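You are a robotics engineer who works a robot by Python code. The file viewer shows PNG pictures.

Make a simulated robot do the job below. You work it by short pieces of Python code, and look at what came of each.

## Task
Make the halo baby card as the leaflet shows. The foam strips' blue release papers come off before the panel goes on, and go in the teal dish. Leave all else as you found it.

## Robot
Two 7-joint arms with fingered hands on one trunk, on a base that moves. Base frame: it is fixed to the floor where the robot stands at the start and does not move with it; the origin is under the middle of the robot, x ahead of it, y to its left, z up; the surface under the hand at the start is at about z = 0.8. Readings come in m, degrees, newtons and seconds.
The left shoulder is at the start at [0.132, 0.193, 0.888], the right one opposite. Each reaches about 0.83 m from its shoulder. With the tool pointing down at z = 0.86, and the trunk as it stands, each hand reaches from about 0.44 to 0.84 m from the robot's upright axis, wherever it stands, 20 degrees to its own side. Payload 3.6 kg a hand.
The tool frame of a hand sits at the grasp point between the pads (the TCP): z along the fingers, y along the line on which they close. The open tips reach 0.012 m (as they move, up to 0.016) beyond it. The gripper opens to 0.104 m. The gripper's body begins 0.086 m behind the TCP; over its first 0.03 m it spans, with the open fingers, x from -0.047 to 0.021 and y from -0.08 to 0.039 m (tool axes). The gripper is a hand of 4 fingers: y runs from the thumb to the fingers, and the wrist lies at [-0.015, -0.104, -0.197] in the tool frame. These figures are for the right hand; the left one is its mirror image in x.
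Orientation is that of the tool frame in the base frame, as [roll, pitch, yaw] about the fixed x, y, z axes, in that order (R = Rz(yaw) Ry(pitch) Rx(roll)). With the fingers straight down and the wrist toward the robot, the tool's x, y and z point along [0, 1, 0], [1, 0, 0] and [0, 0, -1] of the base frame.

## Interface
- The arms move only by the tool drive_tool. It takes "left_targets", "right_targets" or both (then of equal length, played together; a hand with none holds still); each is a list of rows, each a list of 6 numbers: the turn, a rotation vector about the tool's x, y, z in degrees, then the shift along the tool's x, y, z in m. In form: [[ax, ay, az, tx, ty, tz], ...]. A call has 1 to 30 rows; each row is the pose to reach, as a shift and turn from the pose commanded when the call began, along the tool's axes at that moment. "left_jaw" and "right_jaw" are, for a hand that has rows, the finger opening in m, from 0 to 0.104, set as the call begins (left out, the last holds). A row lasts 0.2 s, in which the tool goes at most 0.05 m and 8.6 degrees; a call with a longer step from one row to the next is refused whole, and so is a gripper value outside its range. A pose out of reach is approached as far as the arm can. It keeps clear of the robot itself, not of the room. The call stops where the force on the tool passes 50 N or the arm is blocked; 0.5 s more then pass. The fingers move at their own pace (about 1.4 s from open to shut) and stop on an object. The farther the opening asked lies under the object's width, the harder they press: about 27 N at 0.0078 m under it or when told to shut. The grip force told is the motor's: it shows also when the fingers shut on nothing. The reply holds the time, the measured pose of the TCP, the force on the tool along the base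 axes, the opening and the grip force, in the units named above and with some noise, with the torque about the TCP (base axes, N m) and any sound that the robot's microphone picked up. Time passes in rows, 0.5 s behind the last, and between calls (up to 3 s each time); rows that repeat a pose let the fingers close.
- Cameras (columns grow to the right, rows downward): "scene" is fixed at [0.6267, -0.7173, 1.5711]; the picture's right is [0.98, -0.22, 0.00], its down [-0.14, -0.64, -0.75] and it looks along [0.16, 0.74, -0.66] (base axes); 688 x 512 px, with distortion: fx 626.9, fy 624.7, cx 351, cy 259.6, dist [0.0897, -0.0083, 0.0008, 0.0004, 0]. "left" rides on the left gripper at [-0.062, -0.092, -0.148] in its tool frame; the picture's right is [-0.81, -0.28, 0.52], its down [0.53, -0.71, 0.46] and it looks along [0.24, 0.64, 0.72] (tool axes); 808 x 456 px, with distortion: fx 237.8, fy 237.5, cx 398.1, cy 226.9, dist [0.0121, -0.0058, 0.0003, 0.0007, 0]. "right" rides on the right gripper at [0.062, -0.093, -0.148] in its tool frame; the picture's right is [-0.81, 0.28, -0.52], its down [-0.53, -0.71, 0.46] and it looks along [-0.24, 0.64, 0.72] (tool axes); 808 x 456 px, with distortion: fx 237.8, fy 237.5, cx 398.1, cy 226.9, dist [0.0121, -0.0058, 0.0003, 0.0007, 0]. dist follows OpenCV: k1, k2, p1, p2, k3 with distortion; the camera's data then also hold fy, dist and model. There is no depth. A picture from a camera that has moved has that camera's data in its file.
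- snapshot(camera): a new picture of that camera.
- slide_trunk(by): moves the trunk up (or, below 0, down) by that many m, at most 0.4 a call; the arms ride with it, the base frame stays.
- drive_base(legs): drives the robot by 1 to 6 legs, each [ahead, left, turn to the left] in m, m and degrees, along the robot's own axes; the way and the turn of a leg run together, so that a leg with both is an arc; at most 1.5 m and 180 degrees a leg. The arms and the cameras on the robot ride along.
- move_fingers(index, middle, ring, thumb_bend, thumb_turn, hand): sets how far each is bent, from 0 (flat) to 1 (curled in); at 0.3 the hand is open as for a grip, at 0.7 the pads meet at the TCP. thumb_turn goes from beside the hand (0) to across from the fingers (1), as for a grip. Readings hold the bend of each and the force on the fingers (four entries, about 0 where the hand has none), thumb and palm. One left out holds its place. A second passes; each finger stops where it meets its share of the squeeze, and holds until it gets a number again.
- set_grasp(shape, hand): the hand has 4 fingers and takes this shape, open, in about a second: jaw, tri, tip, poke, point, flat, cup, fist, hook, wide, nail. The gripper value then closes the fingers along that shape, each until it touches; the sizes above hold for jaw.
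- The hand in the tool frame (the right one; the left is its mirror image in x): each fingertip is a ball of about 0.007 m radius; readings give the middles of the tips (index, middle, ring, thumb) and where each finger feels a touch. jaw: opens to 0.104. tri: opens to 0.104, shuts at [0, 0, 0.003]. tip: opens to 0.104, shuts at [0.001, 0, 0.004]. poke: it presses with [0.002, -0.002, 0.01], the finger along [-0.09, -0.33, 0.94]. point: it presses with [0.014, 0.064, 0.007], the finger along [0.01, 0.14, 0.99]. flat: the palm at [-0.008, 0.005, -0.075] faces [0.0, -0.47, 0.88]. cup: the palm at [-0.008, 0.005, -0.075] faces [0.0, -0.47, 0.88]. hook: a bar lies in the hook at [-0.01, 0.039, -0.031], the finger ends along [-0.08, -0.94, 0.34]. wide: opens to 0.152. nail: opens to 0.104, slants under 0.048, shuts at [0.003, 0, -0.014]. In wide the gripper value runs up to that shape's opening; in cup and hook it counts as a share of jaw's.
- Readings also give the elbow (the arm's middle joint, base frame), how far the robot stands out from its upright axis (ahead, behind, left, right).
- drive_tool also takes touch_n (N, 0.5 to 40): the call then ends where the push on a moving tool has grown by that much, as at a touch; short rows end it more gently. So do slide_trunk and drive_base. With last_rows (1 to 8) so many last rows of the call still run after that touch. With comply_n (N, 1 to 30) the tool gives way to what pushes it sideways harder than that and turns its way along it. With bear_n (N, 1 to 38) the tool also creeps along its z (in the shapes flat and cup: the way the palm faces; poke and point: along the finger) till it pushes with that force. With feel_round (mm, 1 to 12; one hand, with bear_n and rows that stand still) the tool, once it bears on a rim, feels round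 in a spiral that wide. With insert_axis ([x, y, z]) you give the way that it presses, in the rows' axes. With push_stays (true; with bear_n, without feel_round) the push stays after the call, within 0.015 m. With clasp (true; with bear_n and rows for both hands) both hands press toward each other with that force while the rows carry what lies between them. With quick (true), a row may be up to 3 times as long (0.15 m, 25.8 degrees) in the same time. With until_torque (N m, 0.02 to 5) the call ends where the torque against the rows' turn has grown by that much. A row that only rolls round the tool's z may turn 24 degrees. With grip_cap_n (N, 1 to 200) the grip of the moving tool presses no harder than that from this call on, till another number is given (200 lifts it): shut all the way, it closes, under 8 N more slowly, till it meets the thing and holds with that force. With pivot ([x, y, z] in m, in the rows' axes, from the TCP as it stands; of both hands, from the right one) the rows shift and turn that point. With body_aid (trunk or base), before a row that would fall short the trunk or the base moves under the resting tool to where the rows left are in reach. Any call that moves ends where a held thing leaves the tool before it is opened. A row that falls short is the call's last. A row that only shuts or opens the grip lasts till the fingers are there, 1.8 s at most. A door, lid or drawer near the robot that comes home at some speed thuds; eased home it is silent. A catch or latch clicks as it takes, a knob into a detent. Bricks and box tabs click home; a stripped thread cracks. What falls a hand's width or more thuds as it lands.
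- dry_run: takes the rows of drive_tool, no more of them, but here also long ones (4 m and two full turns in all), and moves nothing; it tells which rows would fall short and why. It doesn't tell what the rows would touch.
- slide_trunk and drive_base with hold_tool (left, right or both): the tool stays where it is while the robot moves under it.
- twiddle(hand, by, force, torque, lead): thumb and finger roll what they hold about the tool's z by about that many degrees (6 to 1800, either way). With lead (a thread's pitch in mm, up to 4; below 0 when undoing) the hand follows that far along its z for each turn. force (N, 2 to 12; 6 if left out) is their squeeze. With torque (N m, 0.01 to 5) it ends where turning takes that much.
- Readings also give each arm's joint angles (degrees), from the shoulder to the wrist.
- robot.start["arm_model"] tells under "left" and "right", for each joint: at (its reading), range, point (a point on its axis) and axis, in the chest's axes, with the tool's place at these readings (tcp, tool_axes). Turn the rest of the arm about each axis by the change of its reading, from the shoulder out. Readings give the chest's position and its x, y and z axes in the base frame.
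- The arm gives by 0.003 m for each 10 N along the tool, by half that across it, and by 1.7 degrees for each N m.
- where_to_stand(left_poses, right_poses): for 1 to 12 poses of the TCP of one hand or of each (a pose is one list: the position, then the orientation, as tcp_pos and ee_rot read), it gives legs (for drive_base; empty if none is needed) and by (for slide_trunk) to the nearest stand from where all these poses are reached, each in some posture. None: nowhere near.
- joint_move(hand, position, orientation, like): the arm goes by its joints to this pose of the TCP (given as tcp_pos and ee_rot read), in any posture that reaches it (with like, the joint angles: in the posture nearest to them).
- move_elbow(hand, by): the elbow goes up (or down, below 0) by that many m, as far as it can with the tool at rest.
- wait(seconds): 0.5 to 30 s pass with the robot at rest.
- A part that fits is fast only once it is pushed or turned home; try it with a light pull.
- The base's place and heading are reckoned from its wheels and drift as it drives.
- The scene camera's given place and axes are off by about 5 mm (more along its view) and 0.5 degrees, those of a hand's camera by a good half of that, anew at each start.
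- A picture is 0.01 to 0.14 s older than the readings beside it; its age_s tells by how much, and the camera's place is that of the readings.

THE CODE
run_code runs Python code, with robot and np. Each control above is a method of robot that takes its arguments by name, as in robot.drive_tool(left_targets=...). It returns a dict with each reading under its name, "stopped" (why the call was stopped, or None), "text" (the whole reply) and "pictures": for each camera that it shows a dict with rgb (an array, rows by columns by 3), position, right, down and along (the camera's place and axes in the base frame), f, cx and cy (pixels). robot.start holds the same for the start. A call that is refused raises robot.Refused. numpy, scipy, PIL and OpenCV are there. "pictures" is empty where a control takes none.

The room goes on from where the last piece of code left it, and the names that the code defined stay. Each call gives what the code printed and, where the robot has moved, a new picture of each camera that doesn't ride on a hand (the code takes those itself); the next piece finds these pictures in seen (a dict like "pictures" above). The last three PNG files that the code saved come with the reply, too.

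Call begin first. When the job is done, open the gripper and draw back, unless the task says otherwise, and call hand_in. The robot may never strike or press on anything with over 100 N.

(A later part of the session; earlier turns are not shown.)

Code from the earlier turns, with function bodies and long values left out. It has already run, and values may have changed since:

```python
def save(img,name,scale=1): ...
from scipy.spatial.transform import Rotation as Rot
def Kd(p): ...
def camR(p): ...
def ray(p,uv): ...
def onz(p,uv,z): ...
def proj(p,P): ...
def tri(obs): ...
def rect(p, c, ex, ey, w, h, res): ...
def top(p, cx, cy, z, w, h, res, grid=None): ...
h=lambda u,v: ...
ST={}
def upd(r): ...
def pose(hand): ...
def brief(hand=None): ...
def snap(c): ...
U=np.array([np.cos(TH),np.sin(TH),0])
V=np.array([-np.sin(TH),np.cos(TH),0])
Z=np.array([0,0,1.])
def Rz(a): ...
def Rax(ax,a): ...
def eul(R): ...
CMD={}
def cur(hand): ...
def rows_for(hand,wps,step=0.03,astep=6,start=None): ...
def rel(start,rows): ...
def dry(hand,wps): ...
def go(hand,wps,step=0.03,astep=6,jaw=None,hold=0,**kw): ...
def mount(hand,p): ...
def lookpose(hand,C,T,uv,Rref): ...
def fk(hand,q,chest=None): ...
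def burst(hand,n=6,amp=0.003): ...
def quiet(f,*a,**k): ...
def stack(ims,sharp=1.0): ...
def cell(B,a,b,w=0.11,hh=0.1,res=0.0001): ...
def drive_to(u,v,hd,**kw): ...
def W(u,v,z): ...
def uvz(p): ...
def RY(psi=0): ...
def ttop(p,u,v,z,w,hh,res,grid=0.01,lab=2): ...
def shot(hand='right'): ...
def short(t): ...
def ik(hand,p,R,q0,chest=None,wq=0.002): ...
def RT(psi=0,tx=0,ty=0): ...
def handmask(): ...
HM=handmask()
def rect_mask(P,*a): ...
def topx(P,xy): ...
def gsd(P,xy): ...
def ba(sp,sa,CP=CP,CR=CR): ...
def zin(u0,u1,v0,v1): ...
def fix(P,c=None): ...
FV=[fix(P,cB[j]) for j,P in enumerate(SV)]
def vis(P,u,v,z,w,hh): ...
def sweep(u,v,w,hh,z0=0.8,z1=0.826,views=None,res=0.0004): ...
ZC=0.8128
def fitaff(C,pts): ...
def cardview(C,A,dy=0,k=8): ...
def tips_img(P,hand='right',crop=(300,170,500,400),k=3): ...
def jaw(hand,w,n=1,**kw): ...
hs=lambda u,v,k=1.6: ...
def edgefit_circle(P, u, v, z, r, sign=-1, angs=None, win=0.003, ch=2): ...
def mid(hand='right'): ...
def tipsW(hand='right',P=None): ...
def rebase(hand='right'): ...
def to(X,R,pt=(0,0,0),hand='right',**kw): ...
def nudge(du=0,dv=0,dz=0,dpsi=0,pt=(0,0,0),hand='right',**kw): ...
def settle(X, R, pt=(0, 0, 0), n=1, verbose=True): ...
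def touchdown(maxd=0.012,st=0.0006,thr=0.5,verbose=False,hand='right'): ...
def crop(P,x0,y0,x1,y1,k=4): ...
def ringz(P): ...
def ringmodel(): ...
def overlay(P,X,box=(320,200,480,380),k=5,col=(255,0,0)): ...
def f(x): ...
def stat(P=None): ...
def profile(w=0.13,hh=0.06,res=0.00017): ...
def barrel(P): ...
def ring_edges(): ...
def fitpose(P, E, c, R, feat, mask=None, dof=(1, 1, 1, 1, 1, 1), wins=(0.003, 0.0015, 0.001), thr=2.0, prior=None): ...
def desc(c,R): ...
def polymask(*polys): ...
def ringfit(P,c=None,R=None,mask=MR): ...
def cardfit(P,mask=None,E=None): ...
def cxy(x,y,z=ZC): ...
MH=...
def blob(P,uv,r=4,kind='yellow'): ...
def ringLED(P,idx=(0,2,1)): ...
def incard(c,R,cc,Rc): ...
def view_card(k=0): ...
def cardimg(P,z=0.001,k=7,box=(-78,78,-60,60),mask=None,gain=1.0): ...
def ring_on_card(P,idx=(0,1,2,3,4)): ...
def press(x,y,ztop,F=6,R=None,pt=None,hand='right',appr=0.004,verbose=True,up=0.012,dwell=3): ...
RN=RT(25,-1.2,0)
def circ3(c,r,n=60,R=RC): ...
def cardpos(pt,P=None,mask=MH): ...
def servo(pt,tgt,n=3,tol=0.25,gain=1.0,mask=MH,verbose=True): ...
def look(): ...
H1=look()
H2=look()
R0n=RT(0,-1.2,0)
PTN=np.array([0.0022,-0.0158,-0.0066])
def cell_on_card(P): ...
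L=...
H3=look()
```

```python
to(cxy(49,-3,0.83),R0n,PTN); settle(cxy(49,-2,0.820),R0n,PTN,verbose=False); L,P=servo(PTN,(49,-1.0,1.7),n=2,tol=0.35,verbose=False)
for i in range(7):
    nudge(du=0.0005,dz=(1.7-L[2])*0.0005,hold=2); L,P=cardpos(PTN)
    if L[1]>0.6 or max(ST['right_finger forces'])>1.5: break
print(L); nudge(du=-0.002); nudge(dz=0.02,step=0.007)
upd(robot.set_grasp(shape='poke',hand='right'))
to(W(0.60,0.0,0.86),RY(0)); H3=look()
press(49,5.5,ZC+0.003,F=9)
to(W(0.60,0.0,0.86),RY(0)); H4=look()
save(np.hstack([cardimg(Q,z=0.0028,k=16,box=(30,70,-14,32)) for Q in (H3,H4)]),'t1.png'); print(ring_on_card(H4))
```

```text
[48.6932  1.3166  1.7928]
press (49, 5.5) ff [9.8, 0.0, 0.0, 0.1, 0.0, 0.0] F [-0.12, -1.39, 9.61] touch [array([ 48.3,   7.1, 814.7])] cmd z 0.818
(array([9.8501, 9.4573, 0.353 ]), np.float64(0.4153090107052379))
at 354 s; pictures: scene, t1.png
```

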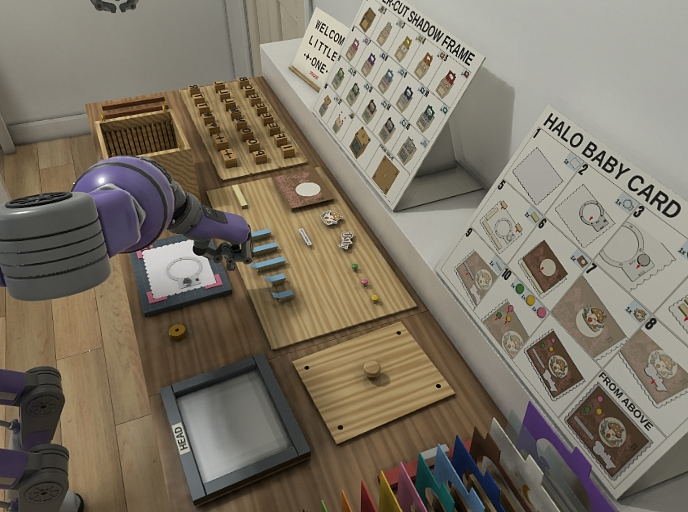

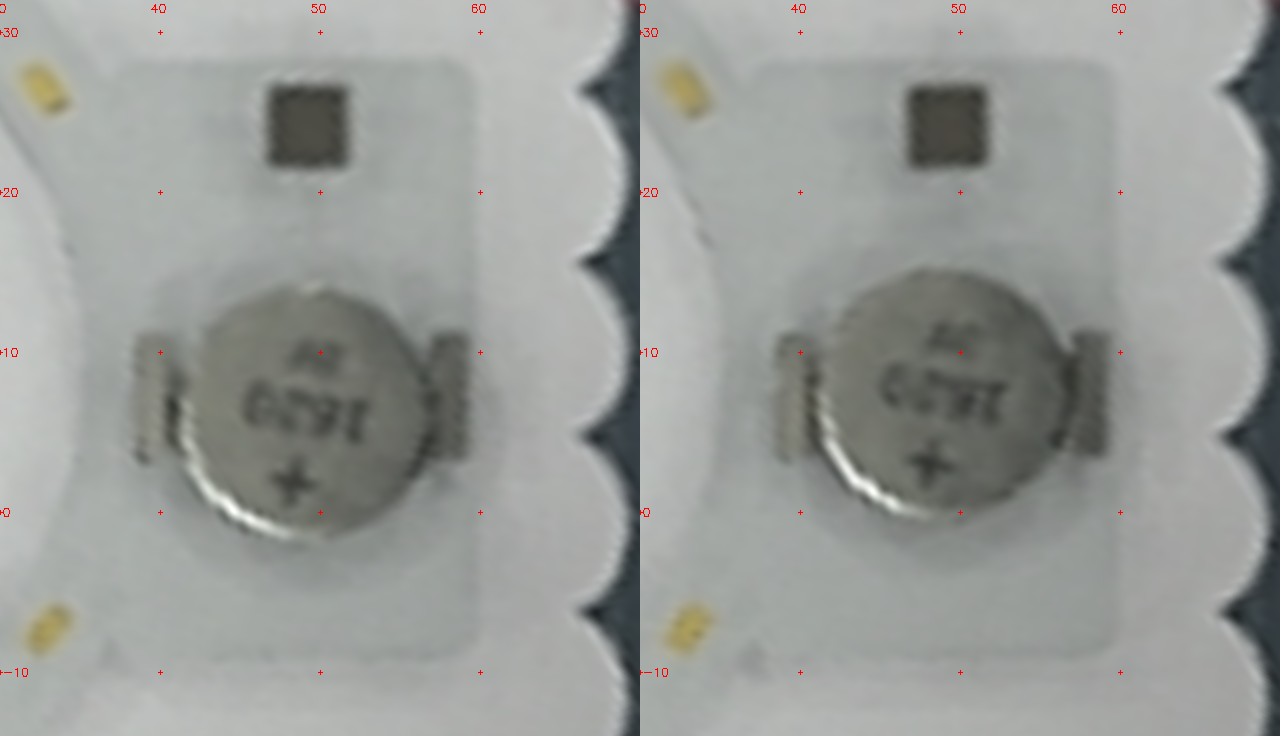

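```python
upd(robot.set_grasp(shape='nail',hand='right')); jaw('right',0.026,4); print(ST['right_fingertips'])
to(cxy(49,-3,0.83),R0n,PTN); settle(cxy(49,-2,0.820),R0n,PTN,verbose=False); L,P=servo(PTN,(49,-1.5,1.5),n=2,tol=0.35,verbose=False)
for i in range(8):
    nudge(du=0.0006,dz=(1.5-L[2])*0.0005,hold=2); L,P=cardpos(PTN); print(L,ST['right_finger forces'],uvz(ST['right_mean force']),ST['right_touch'][3] if ST['right_finger forces'][4]>0.3 else '')
    if L[1]>3.0 or max(ST['right_finger forces'])>1.3: break
Pp=P
nudge(du=-0.002); nudge(dz=0.02,step=0.007)
to(W(0.60,0.0,0.86),RY(0)); H5=look()
save(np.hstack([cardimg(Q,z=0.0028,k=16,box=(30,70,-14,32)) for Q in (H4,H5)]+[crop(Pp,365,225,457,317,8)]),'t1.png'); print(ring_on_card(H5),desc(*cardfit(H5)[:2]))
```

```text
[[0.0017, 0.0207, -0.0138], [-0.0086, -0.0042, -0.0468], [-0.025, -0.0079, -0.0551], [0.0018, -0.0214, -0.0152]]
[48.2749 -0.9913  2.1402] [0.0, 0.0, 0.0, 0.0, 0.0, 0.0] [-0.0803 -0.1075 -0.22  ] 
[48.2616 -0.9812  2.1189] [0.0, 0.1, 0.1, 0.0, 0.0, 0.0] [ 0.076  0.027 -0.2  ] 
[48.4924 -0.333   1.2182] [0.0, 0.0, 0.0, 0.1, 0.9, 0.1] [-0.0424  0.6681  0.89  ] [-0.0001, -0.0153, -0.0077]
[48.5983 -0.7991  1.6313] [0.0, 0.1, 0.0, 0.1, 2.7, 0.0] [-0.6171  0.4667  2.02  ] [-0.0012, -0.0154, -0.006]
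(array([9.8076, 9.4883, 0.3243]), np.float64(0.35156802974151136)) uvz [0.5224 0.0908 0.8134] tilt(x,y) 0.0 0.0 yaw 0.0
at 366 s; pictures: scene
```

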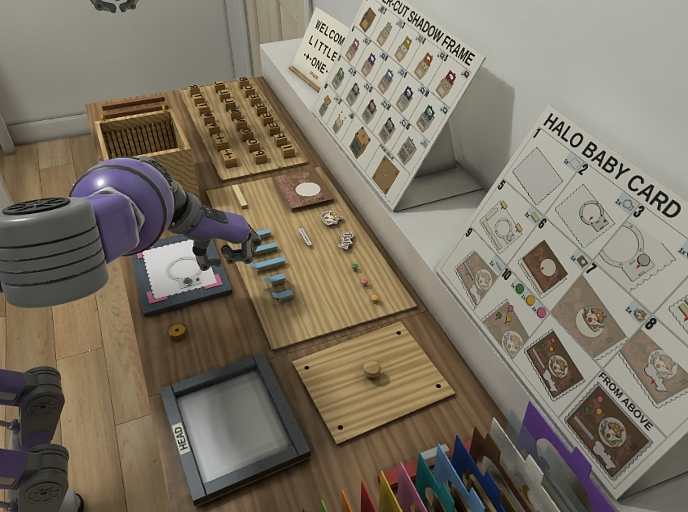

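```python
jaw('right',0.018,3); PC2=np.array([0.0028,-0.0013,-0.0063])
to(cxy(49,7.4,0.83),RN,PC2); settle(cxy(49,7.4,0.821),RN,PC2,verbose=False); L,P=servo(PC2,(49,7.6,1.9),n=3,tol=0.3,verbose=False); print(L); stat()
jaw('right',0.0,6,grip_cap_n=3); stat(); Pa=look()
for i in range(3):
    nudge(du=0.0007*0.906,dv=0.0007*0.423,hold=4); L,P=cardpos(PC2); print(L,ST['right_finger forces'],uvz(ST['right_mean force']))
    if np.linalg.norm(ST['right_mean force'][:2])>1.5: break
Pb=P; nudge(du=-0.0007*0.906*(i+1),dv=-0.0007*0.423*(i+1)); jaw('right',0.018,4); nudge(dz=0.02,step=0.007)
to(W(0.60,0.0,0.86),RY(0)); H5=look()
save(np.hstack([cardimg(Q,z=0.0028,k=16,box=(30,70,-14,32)) for Q in (H4,H5)]),'t1.png'); print(ring_on_card(H5),desc(*cardfit(H5)[:2]))
```

```text
[48.9351  7.4036  2.3039]
w 0.0177 ff [0.1, 0.1, 0.0, 0.1, 0.1, 0.0] F [0.04, -0.1, -0.33] touch None 
w 0.0001 ff [0.0, 0.1, 0.0, 0.0, 0.1, 0.0] F [-0.03, 0.05, 0.42] touch None 
[49.333   9.1694  2.4666] [0.0, 0.0, 0.0, 0.0, 0.0, 0.1] [ 0.3651 -0.1165 -0.09  ]
[49.3412  9.1792  2.4416] [0.0, 0.0, 0.1, 0.1, 0.0, 0.0] [ 0.1226 -0.0525 -0.13  ]
[48.6951 10.611   2.2106] [0.0, 0.0, 0.0, 0.1, 0.0, 0.0] [-0.0726  0.1045 -0.08  ]
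(array([9.8424, 9.4556, 0.2715]), np.float64(0.32921491508076245)) uvz [0.5213 0.0916 0.8135] tilt(x,y) 0.0 0.0 yaw 0.1
at 382 s; pictures: scene, t1.png
```

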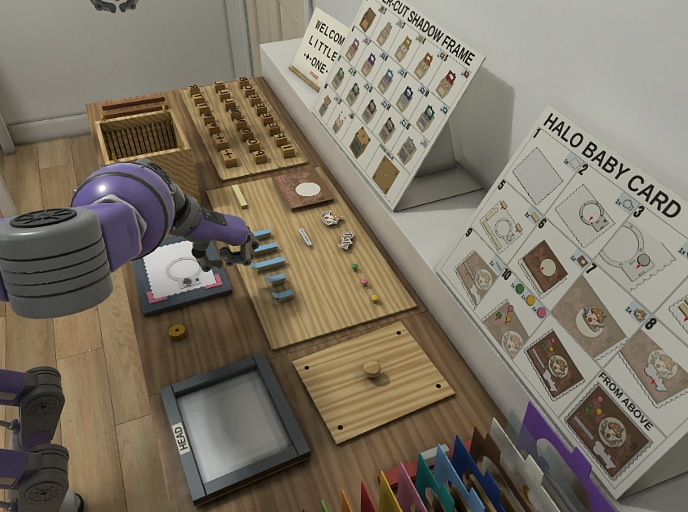

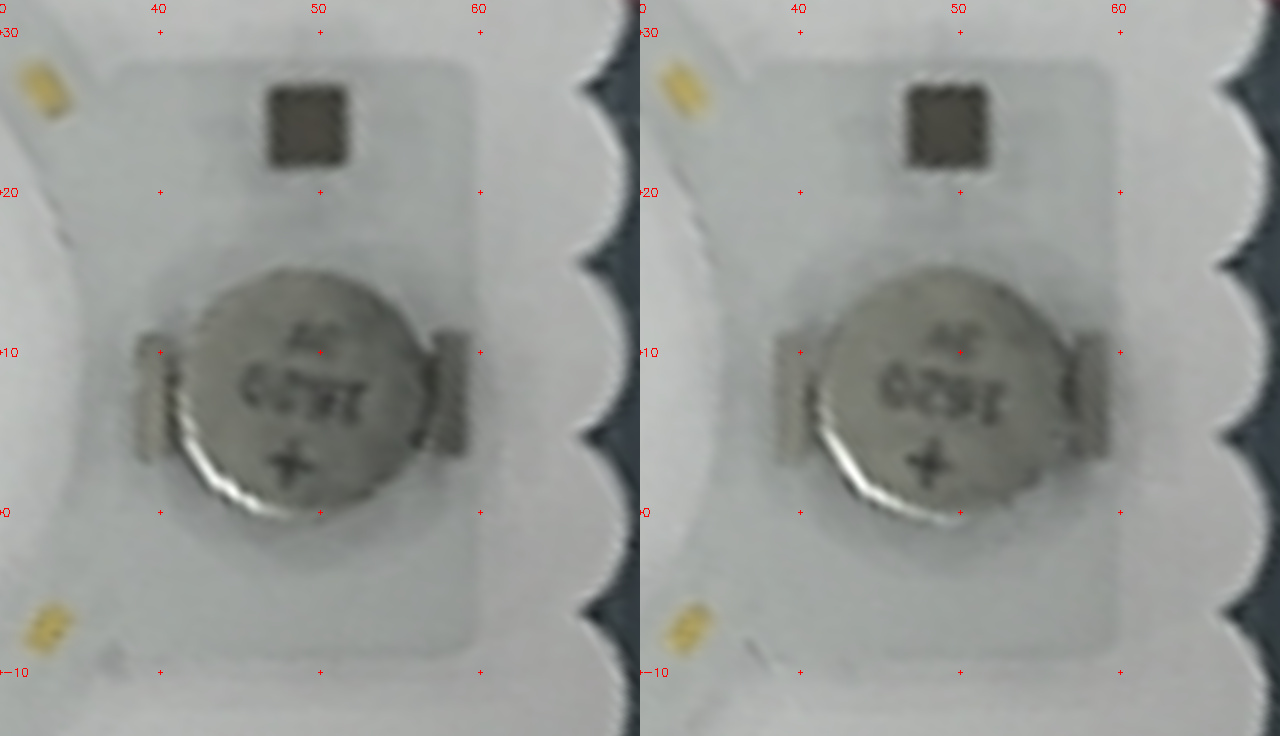

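```python
RN2=RT(28,-2.2,0)
to(cxy(49,7.4,0.83),RN2,PC2); settle(cxy(49,7.4,0.821),RN2,PC2,verbose=False); L,P=servo(PC2,(49,8.2,2.2),n=2,tol=0.3,verbose=False); print(L)
for i in range(8):
    nudge(dz=-0.0004,hold=2); L,P=cardpos(PC2); print(L,ST['right_finger forces'])
    if max(ST['right_finger forces'])>0.6: break
stat()
jaw('right',0.004,6,grip_cap_n=2.5); stat(); Pa=look()
if ST['right_grip_width']>0.007:
  for i in range(3):
    nudge(du=0.0007*0.88,dv=0.0007*0.47,hold=4); L,P=cardpos(PC2); print(L,ST['right_finger forces'],uvz(ST['right_mean force']))
    if np.linalg.norm(ST['right_mean force'][:2])>1.5: break
  nudge(du=-0.0007*0.88*(i+1),dv=-0.0007*0.47*(i+1))
jaw('right',0.018,4); nudge(dz=0.02,step=0.007)
to(W(0.60,0.0,0.86),RY(0)); H5=look()
save(np.hstack([cardimg(Q,z=0.0028,k=16,box=(30,70,-14,32)) for Q in (H4,H5)]),'t1.png'); print(ring_on_card(H5),desc(*cardfit(H5)[:2]))
```

```text
[48.6738  8.2816  3.1213]
[48.6793  8.3532  2.034 ] [0.1, 0.0, 0.0, 0.0, 0.0, 0.0]
[48.6654  8.2863  2.0186] [0.1, 0.0, 0.0, 0.0, 0.0, 0.0]
[48.6818  8.3274  2.0729] [0.1, 0.0, 0.1, 0.0, 0.1, 0.0]
[48.185   7.5018  0.8273] [0.0, 0.0, 0.0, 0.1, 0.1, 0.0]
[48.15    7.5113 -0.0284] [0.0, 0.0, 0.0, 0.1, 0.8, 0.0]
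w 0.0182 ff [0.0, 0.0, 0.0, 0.1, 0.8, 0.0] F [-0.1, 0.05, 0.57] touch [[0.0015, -0.0171, -0.0074]] 
w 0.0105 ff [3.0, 0.0, 0.0, 0.0, 3.0, 0.0] F [-0.02, -0.5, 0.87] touch [[0.0015, 0.0077, -0.0069], [0.0012, -0.0086, -0.0083]] 
[48.5473  7.4929  0.2878] [2.6, 0.1, 0.0, 0.0, 2.8, 0.0] [-0.3864 -0.0016  0.44  ]
[48.6555  7.5547  0.3002] [2.3, 0.0, 0.0, 0.0, 3.2, 0.0] [-0.6381 -0.2713  0.69  ]
[49.1266  7.5665  1.3437] [1.6, 0.0, 0.0, 0.1, 4.7, 0.0] [-2.5409 -1.0771 -0.02  ]
(array([9.7765, 9.444 , 0.4124]), np.float64(0.3934793237776457)) uvz [0.521  0.0907 0.8142] tilt(x,y) 0.0 0.0 yaw 0.0
at 400 s; pictures: scene, t1.png
```

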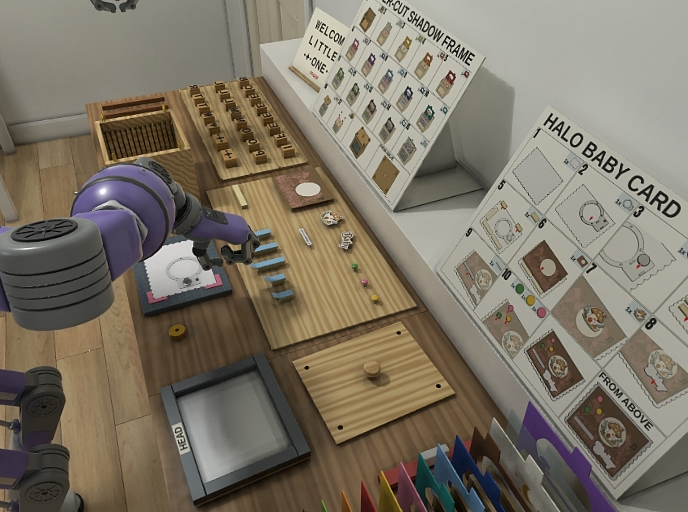

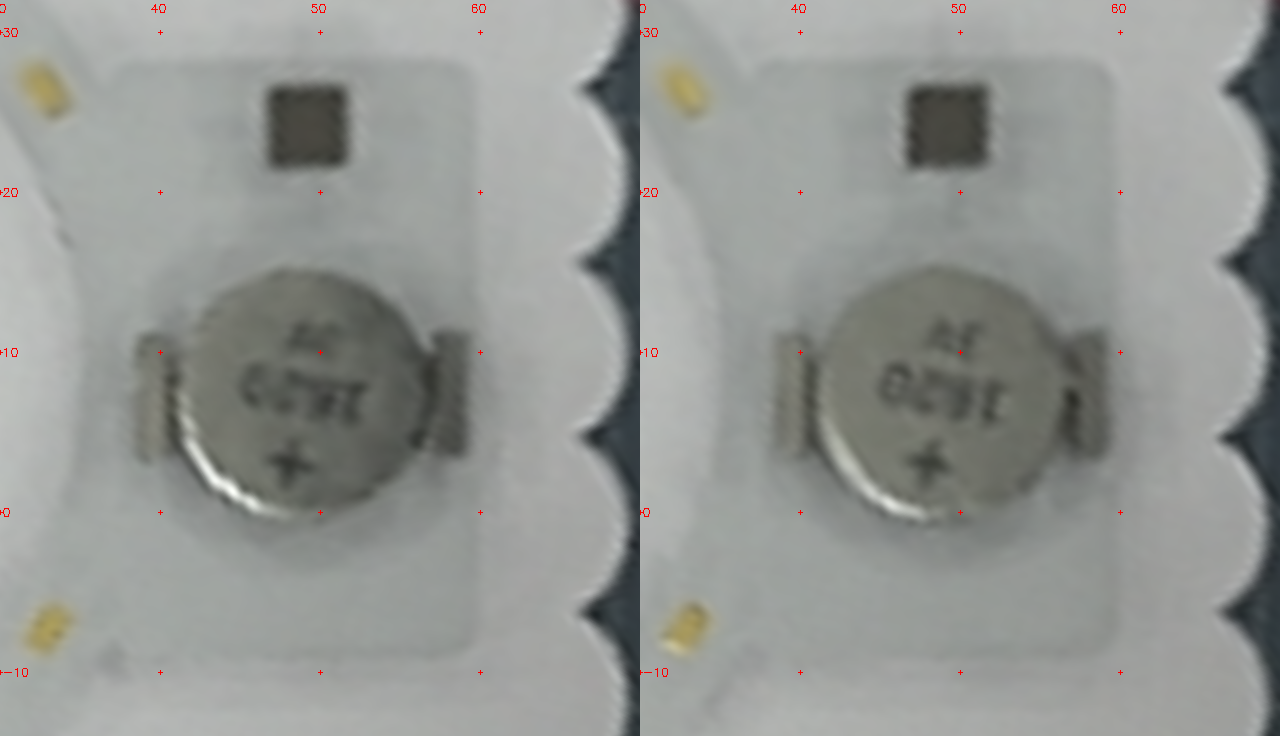

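```python
upd(robot.set_grasp(shape='tip',hand='right')); jaw('right',0.026,3); print(ST['right_fingertips'])
def rect_edges(L,Wd,n=24,ends=(1,1)):
    t=np.linspace(-0.46,0.46,n); E=[np.c_[t*L,np.full(n,s*Wd/2),np.zeros(n),np.full(n,s)] for s in (1,-1)]
    t=np.linspace(-0.36,0.36,8)
    for s,on in zip((1,-1),ends):
        if on: E.append(np.c_[np.full(8,s*L/2),t*Wd,np.full(8,s),np.zeros(8)])
    return np.vstack(E)
def rect_pts(L,Wd):
    E=rect_edges(L,Wd); return np.c_[E[:,:2],np.zeros(len(E))]
def blue(P):
    im=P['rgb'].astype(np.float32); return np.clip((im[...,2]-im[...,0])*2,-10,255)+0.3*im[...,2]*((im[...,2]-im[...,0])>8)
# strip frame: x towards the tab
RS0=np.array([-U,-V,Z]).T
STR=[np.array([0.6771,v]) for v in (0.1216,0.0763,0.0310,-0.0140,-0.0593)]; SL=[0.054]*3+[0.026]*2; ZS=0.8197
def stripfit(P,c,R,L,mask=None,dof=(1,1,0,0,0,1),**k): return fitpose(P,rect_edges(L,0.013,ends=(0,1)),c,R,blue(P),mask,dof=dof,**k)
for k in range(5):
    for j in (2,14):
        c,R,n,e=stripfit(FV[j],W(*STR[k],ZS),RS0,SL[k],HM>0) if not(k==4) else stripfit(FV[8],W(*STR[k],ZS),RS0,SL[k],HM>0); print(k,desc(c,R),n,round(e,2))
PS=np.array([0.0008,-0.0005,0.0035]); RS=RT(-90,-2.5,0)
for k in (0,2,4): print(short(dry('right',[(W(0.66,0.03,0.87),RY(0)),(W(*STR[k],0.87),RS),(W(*STR[k],0.82),RS)])))
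print(short(dry('right',[(W(0.66,0.03,0.87),RY(0)),(W(*STR[0],0.87),RS),(cxy(-55,0,0.87),RS),(cxy(-55,0,0.82),RS)])))
```

```text
[[0.0003, 0.0201, 0.003], [-0.0095, -0.0042, -0.0479], [-0.0251, -0.0062, -0.0548], [0.0003, -0.0217, 0.0034]]
0 uvz [0.6771 0.1214 0.8197] tilt(x,y) 0.0 0.0 yaw -90.0 56 0.1
0 uvz [0.6771 0.1213 0.8197] tilt(x,y) 0.0 0.0 yaw -90.1 56 0.19
1 uvz [0.677  0.0764 0.8197] tilt(x,y) 0.0 0.0 yaw -90.1 56 0.1
1 uvz [0.6771 0.0763 0.8197] tilt(x,y) 0.0 0.0 yaw -90.0 56 0.1
2 uvz [0.677  0.0313 0.8197] tilt(x,y) 0.0 0.0 yaw -90.1 56 0.1
2 uvz [0.677  0.0313 0.8197] tilt(x,y) 0.0 0.0 yaw -90.0 56 0.1
3 uvz [ 0.6769 -0.0137  0.8197] tilt(x,y) 0.0 0.0 yaw -89.8 56 0.1
3 uvz [ 0.6771 -0.0137  0.8197] tilt(x,y) 0.0 0.0 yaw -89.7 41 0.11
4 uvz [ 0.6765 -0.0591  0.8197] tilt(x,y) 0.0 0.0 yaw -89.9 56 0.24
4 uvz [ 0.6765 -0.0591  0.8197] tilt(x,y) 0.0 0.0 yaw -89.9 56 0.24
every row is in reach
every row is in reach
every row is in reach
every row is in reach
at 403 s; pictures: scene
```

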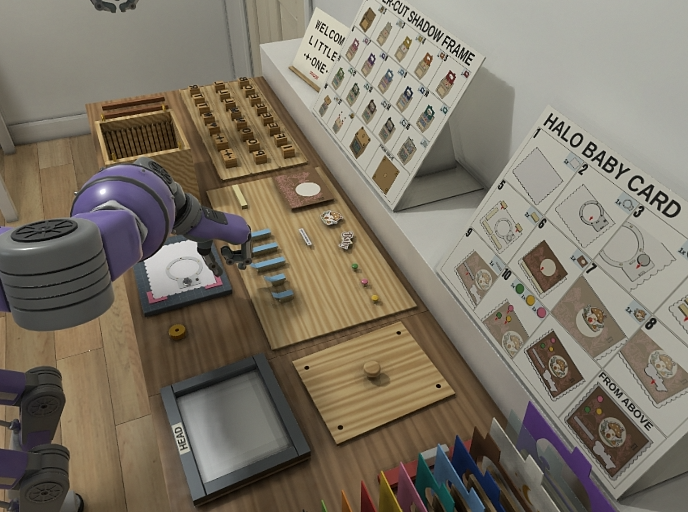

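```python
STR=[np.array([0.6770,v]) for v in (0.1214,0.0764,0.0313,-0.0137,-0.0589)]
def rb():
    P=look(); CMD['right']=(P['tcpb'],P['tcp'][1]); return P
def arrive(X,R,pt,h=0.015,step=0.03):
    to(X+Z*h,R,pt,step=step); rb(); to(X+Z*h*0.6,R,pt,step=0.008)
def toolpt(P,pt): return P['tcpb']+P['tcp'][1]@np.array(pt)
MS=polymask([(383,236),(410,200),(470,150),(808,150),(808,456),(595,456),(555,360),(490,320),(420,330),(372,320),(370,280),(398,272),(402,262),(385,256)])
RS=RT(-90,-1.5,0)
def hover_strip(k):
    to(W(0.64,STR[k][1],0.87),RT(-45,0,0),PS); arrive(W(*STR[k],0.826),RS,PS,h=0.02)
    P=look(); c,R,n,e=stripfit(P,W(*STR[k],ZS),RS0,SL[k],MS); print(desc(c,R),n,e,'pinch',uvz(toolpt(P,PS)),desc(c,P['tcp'][1]@np.array([[-1,0,0],[0,1,0],[0,0,-1]])),ST['right_joint angles'])
    d=uvz(c-toolpt(P,PS)); nudge(du=d[0],dv=d[1],dz=0.8178-toolpt(P,PS)[2],step=0.005,hold=2)
    P=look(); c,R,n,e=stripfit(P,W(*STR[k],ZS),RS0,SL[k],MS); print(desc(c,R),n,e,'pinch',uvz(toolpt(P,PS))); stat(P)
    return P,c,R
P,c,R=hover_strip(2)
im=overlay(P,c+rect_pts(0.054,0.013)@R.T,box=(330,190,480,350),k=6); save(im,'t0.png')
```

```text
uvz [0.6758 0.0315 0.8197] tilt(x,y) 0.0 0.0 yaw -90.8 25 0.14721926444172945 pinch [0.6769 0.0311 0.8388] uvz [0.6758 0.0315 0.8197] tilt(x,y) 1.8 0.2 yaw -90.1 [126.0, 5.0, -108.4, 61.0, -101.1, 107.3, -36.7]
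uvz [0.6769 0.03   0.8197] tilt(x,y) 0.0 0.0 yaw -90.1 29 0.142518633261755 pinch [0.6765 0.0303 0.8181]
w 0.0237 ff [0.1, 0.0, 0.0, 0.0, 0.0, 0.0] F [-0.08, 0.14, -0.26] touch None [0.676  0.0306 0.8184]
at 410 s; pictures: scene, t0.png
```

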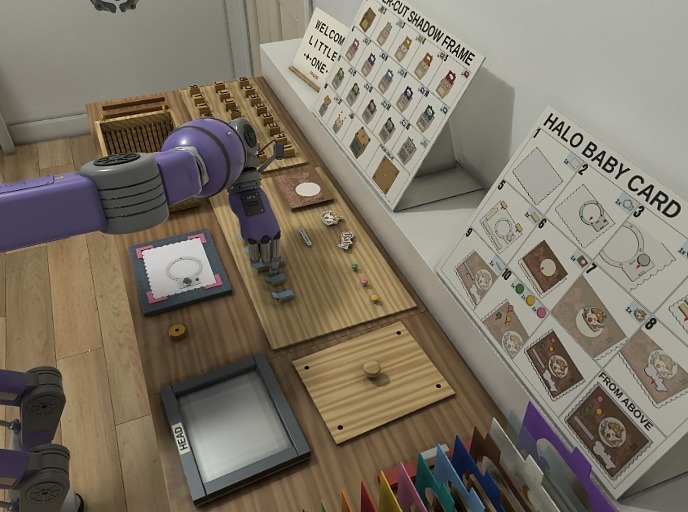

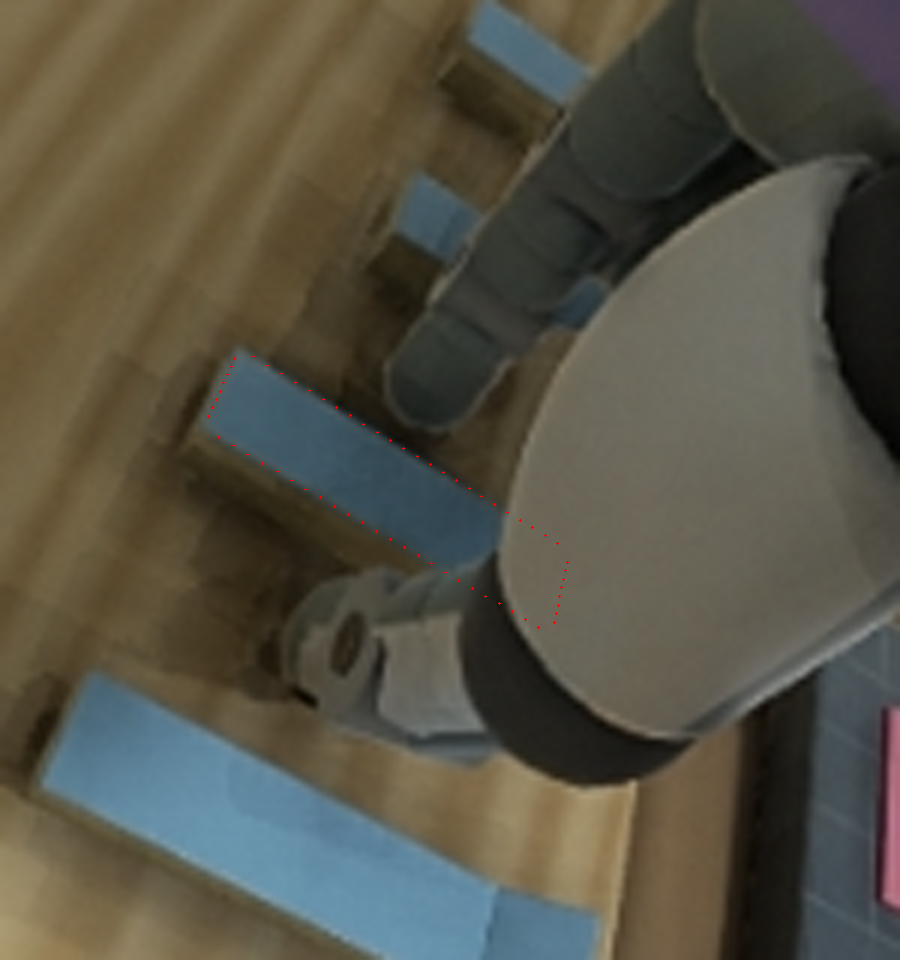

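```python
jaw('right',0.005,7,grip_cap_n=6); P1=look(); stat(P1); print(ST['right_fingertips'][0],ST['right_fingertips'][3],ST['right_grip_force'])
for i in range(5):
    r=nudge(dz=0.0012,hold=2); P=look(); stat(P)
    if r['stopped']: break
save(np.hstack([crop(Q,350,220,450,330,6) for Q in (P1,P)]),'t0.png')
```

```text
w 0.0124 ff [3.3, 0.0, 0.1, 0.0, 5.1, 0.0] F [-0.4, 1.19, 0.13] touch [[0.0015, 0.0057, 0.0031], [0.0004, -0.007, 0.0024]] [0.6762 0.0317 0.8183]
[0.0007, 0.0101, 0.0034] [0.0001, -0.0129, 0.0028] 6.4
w 0.0124 ff [3.7, 0.0, 0.1, 0.0, 4.1, 0.0] F [-0.39, 0.69, -1.01] touch [[0.0009, 0.0069, 0.003], [0.0009, -0.0076, 0.0039]] [0.6756 0.0327 0.8179]
w 0.0124 ff [3.6, 0.0, 0.0, 0.1, 4.0, 0.0] F [0.02, 0.27, -2.0] touch [[0.0009, 0.0054, 0.0041], [-0.0004, -0.0066, 0.0026]] [0.6753 0.032  0.8191]
w 0.0088 ff [2.3, 0.0, 0.0, 0.1, 4.6, 0.0] F [0.11, 0.85, 4.07] touch [[0.0009, 0.0038, 0.0055], [0.0011, -0.0049, 0.0072]] [0.6777 0.0305 0.8269]
w 0.0075 ff [1.7, 0.0, 0.1, 0.1, 3.8, 0.0] F [-0.21, 0.16, 2.37] touch [[0.0011, 0.0043, 0.0069], [0.0001, -0.0042, 0.0078]] [0.6771 0.0298 0.8264]
w 0.0081 ff [0.1, 0.1, 0.1, 0.1, 2.0, 0.1] F [0.45, -0.1, 2.74] touch [[0.001, -0.0078, 0.0103]] [0.6768 0.0306 0.8268]
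at 417 s; pictures: scene, t0.png
```

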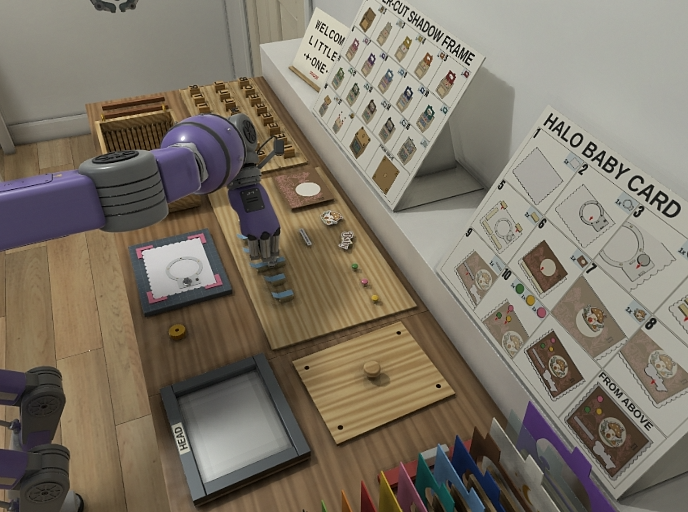

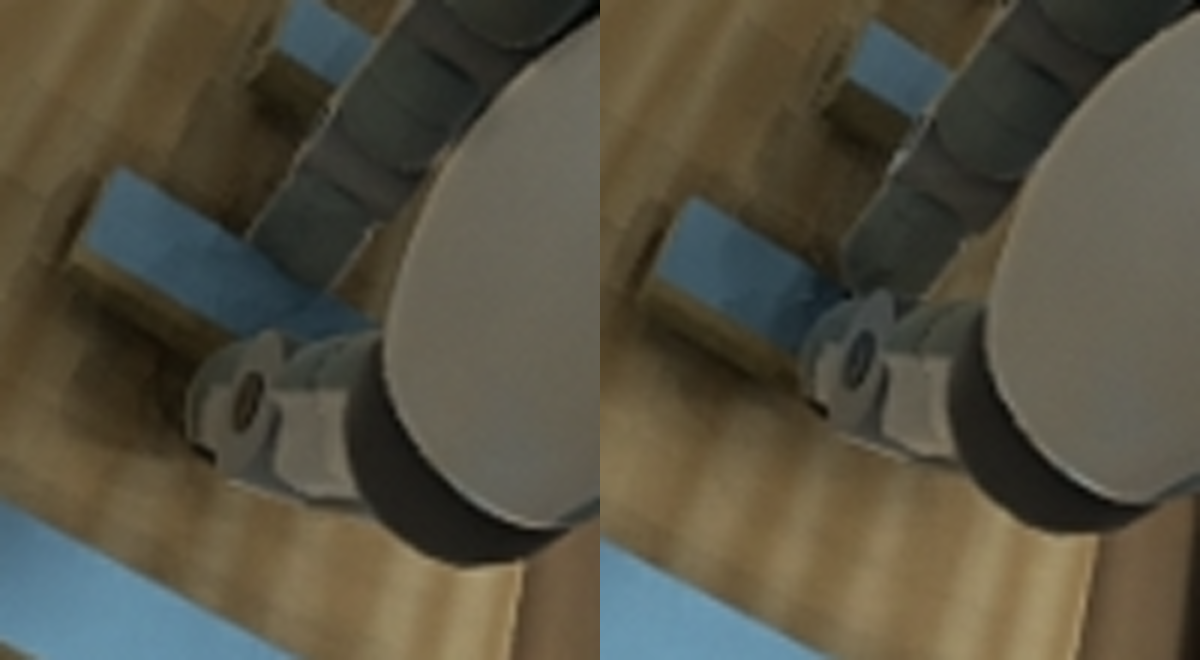

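```python
jaw('right',0.026,4); nudge(dz=0.004); rb()
def align_strip(k,zc=0.8168):
    P=look(); c,R,n,e=stripfit(P,W(*STR[k],ZS),RS0,SL[k],MS)
    d=uvz(c-toolpt(P,PS)); nudge(du=d[0],dv=d[1],dz=zc-toolpt(P,PS)[2],step=0.005,hold=2)
    P=look(); c,R,n,e=stripfit(P,W(*STR[k],ZS),RS0,SL[k],MS); print(desc(c,R),n,round(e,2),'pinch',uvz(toolpt(P,PS))); return P,c,R
to(W(*STR[2],0.826),RS,PS,step=0.005); P,c,R=align_strip(2)
jaw('right',0.003,7,grip_cap_n=15); P1=look(); stat(P1); print(ST['right_grip_force'])
for i in range(5):
    r=nudge(dz=0.0012,hold=2); P=look(); stat(P)
    if r['stopped']: break
save(np.hstack([crop(Q,350,220,450,330,6) for Q in (P1,P)]),'t0.png')
```

```text
uvz [0.6764 0.0306 0.8197] tilt(x,y) 0.0 0.0 yaw -90.4 23 0.13 pinch [0.6768 0.032  0.8163]
w 0.0061 ff [10.5, 0.0, 0.0, 0.0, 10.1, 0.0] F [0.25, -0.54, 0.21] touch [[0.0013, 0.0052, 0.0038], [0.0008, -0.0064, 0.003]] [0.6769 0.0335 0.8163]
10.1
w 0.0069 ff [7.1, 0.0, 0.1, 0.1, 6.9, 0.0] F [0.29, -0.57, -0.92] touch [[0.0002, 0.0056, 0.0038], [0.0011, -0.008, 0.0024]] [0.6768 0.034  0.8172]
w 0.0056 ff [10.6, 0.0, 0.0, 0.0, 10.5, 0.0] F [-0.06, -0.11, -1.86] touch [[0.001, 0.0044, 0.0037], [0.0011, -0.0082, 0.0027]] [0.6768 0.0337 0.8185]
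w 0.0057 ff [8.9, 0.1, 0.1, 0.1, 8.9, 0.1] F [0.11, -0.27, -0.12] touch [[0.0015, 0.0052, 0.0046], [0.0012, -0.0074, 0.0029]] [0.6769 0.0342 0.8204]
w 0.0054 ff [8.7, 0.1, 0.0, 0.0, 8.7, 0.1] F [-0.07, -0.17, 0.15] touch [[0.0002, 0.0053, 0.0037], [0.0006, -0.007, 0.003]] [0.6762 0.0341 0.82  ]
w 0.0054 ff [8.8, 0.1, 0.0, 0.0, 8.7, 0.0] F [-0.09, 0.44, 0.31] touch [[0.0009, 0.0046, 0.0036], [0.0004, -0.007, 0.0024]] [0.6758 0.0337 0.8217]
at 429 s; pictures: scene, t0.png
```

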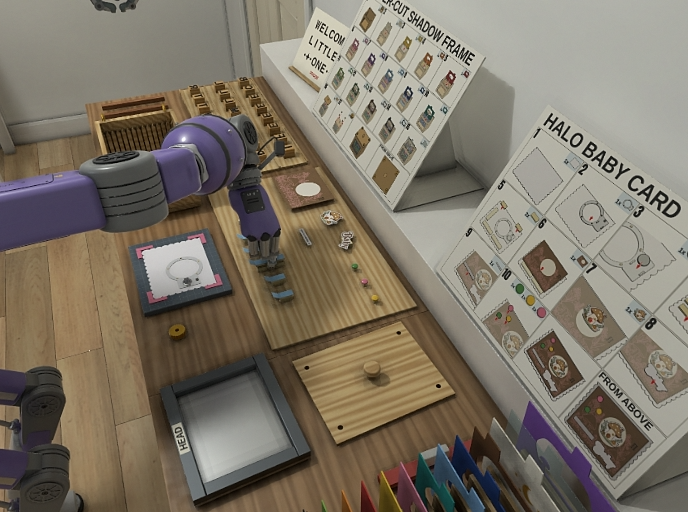

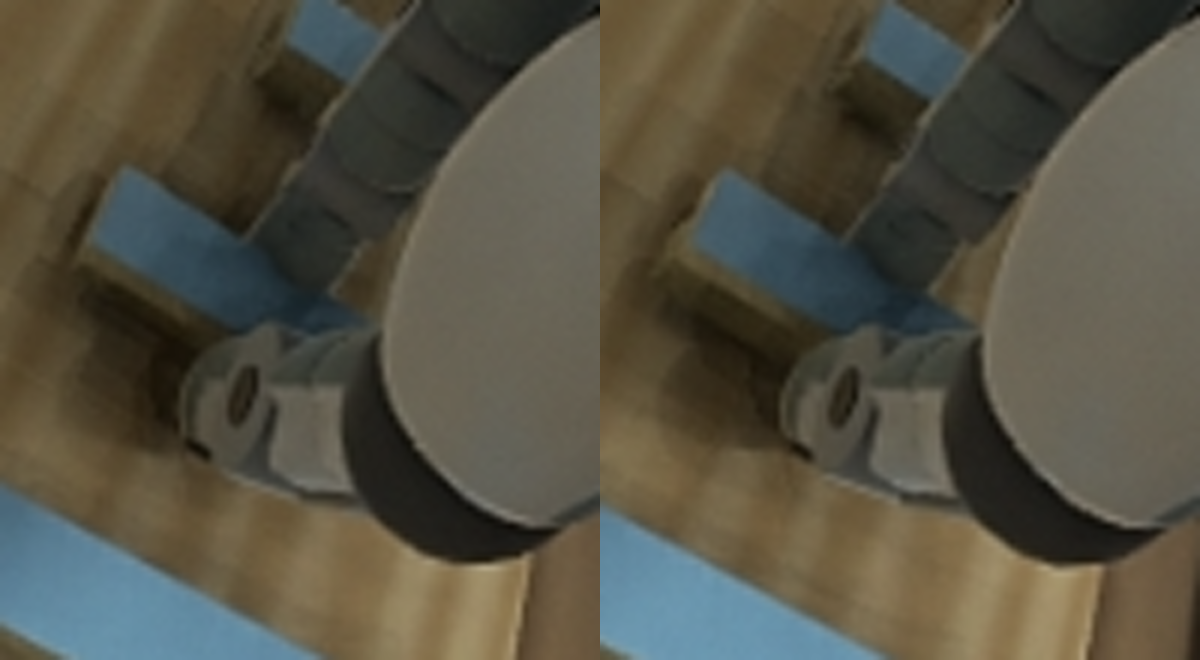

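```python
MS2=polymask([(387,256),(398,238),(410,200),(470,150),(808,150),(808,456),(595,456),(555,360),(490,320),(420,330),(377,305),(377,280),(392,272),(410,272),(412,262),(400,266)])
RST=np.array([[-1,0,0],[0,1,0],[0,0,-1.]])
def strip_in_hand(P,L,c0=(0.0008,-0.0012,0.0005),show=True,free_tilt=True):
    Rt=P['tcp'][1]; cw=toolpt(P,c0)
    def prior(c,R):
        d=Rt.T@(c-cw); e=Rot.from_matrix((Rt@RST).T@R).as_rotvec(); return np.r_[d[0]/0.003*0.2,d[1]/0.0004*0.2,d[2]/0.001*0.2,e[0]/0.02*0.2,e[1]/0.02*0.2]
    c,R,n,e=fitpose(P,rect_edges(L,0.013,ends=(0,1)),cw,Rt@RST,blue(P),MS2,prior=prior,wins=(0.002,0.001,0.001),thr=1.2)
    cT,RTt=Rt.T@(c-P['tcpb']),Rt.T@R
    print('in hand',cT*1000,np.degrees(Rot.from_matrix(RST.T@RTt).as_rotvec()),n,round(e,2))
    return cT,RTt
nudge(dz=0.045,step=0.01); P=look(); cT,RTt=strip_in_hand(P,0.054); a=overlay(P,toolpt(P,cT)+rect_pts(0.054,0.013)@(P['tcp'][1]@RTt).T,box=(350,225,440,315),k=8)
to(W(0.60,0.05,0.87),RT(-45,-1.5,0),PS); to(cxy(30,-40.3,0.85),RT(0,-1.5,0),PS); rb(); to(cxy(30,-40.3,0.832),RT(0,-1.5,0),PS,step=0.01,hold=2)
P=look(); stat(P); cT,RTt=strip_in_hand(P,0.054); b=overlay(P,toolpt(P,cT)+rect_pts(0.054,0.013)@(P['tcp'][1]@RTt).T,box=(350,225,440,315),k=8)
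cc,Rc,n,e=cardfit(P,MH); print(desc(cc,Rc),n,e,incard(toolpt(P,cT),P['tcp'][1]@RTt,cc,Rc))
save(np.hstack([a,b]),'t0.png'); save(crop(snap('scene'),140,230,240,320,8),'t1.png')
```

```text
in hand [ 0.8834 -1.0738 -1.114 ] [-0.0386 -0.0292 -1.5447] 16 0.03
w 0.006 ff [10.6, 0.0, 0.0, 0.0, 10.6, 0.0] F [0.06, 0.25, -0.34] touch [[0.0023, 0.0059, 0.0038], [0.001, -0.0075, 0.0029]] [0.4801 0.0623 0.8337]
in hand [ 3.6928 -1.1973  0.2048] [ 1.4336 11.182   8.4131] 28 0.1
uvz [0.5212 0.0929 0.8138] tilt(x,y) 0.0 0.0 yaw -0.1 161 0.10485531864413705 [ 28.0662 -40.274   23.318    3.9251  10.7164   9.2792]
at 436 s; pictures: scene, t0.png, t1.png
```

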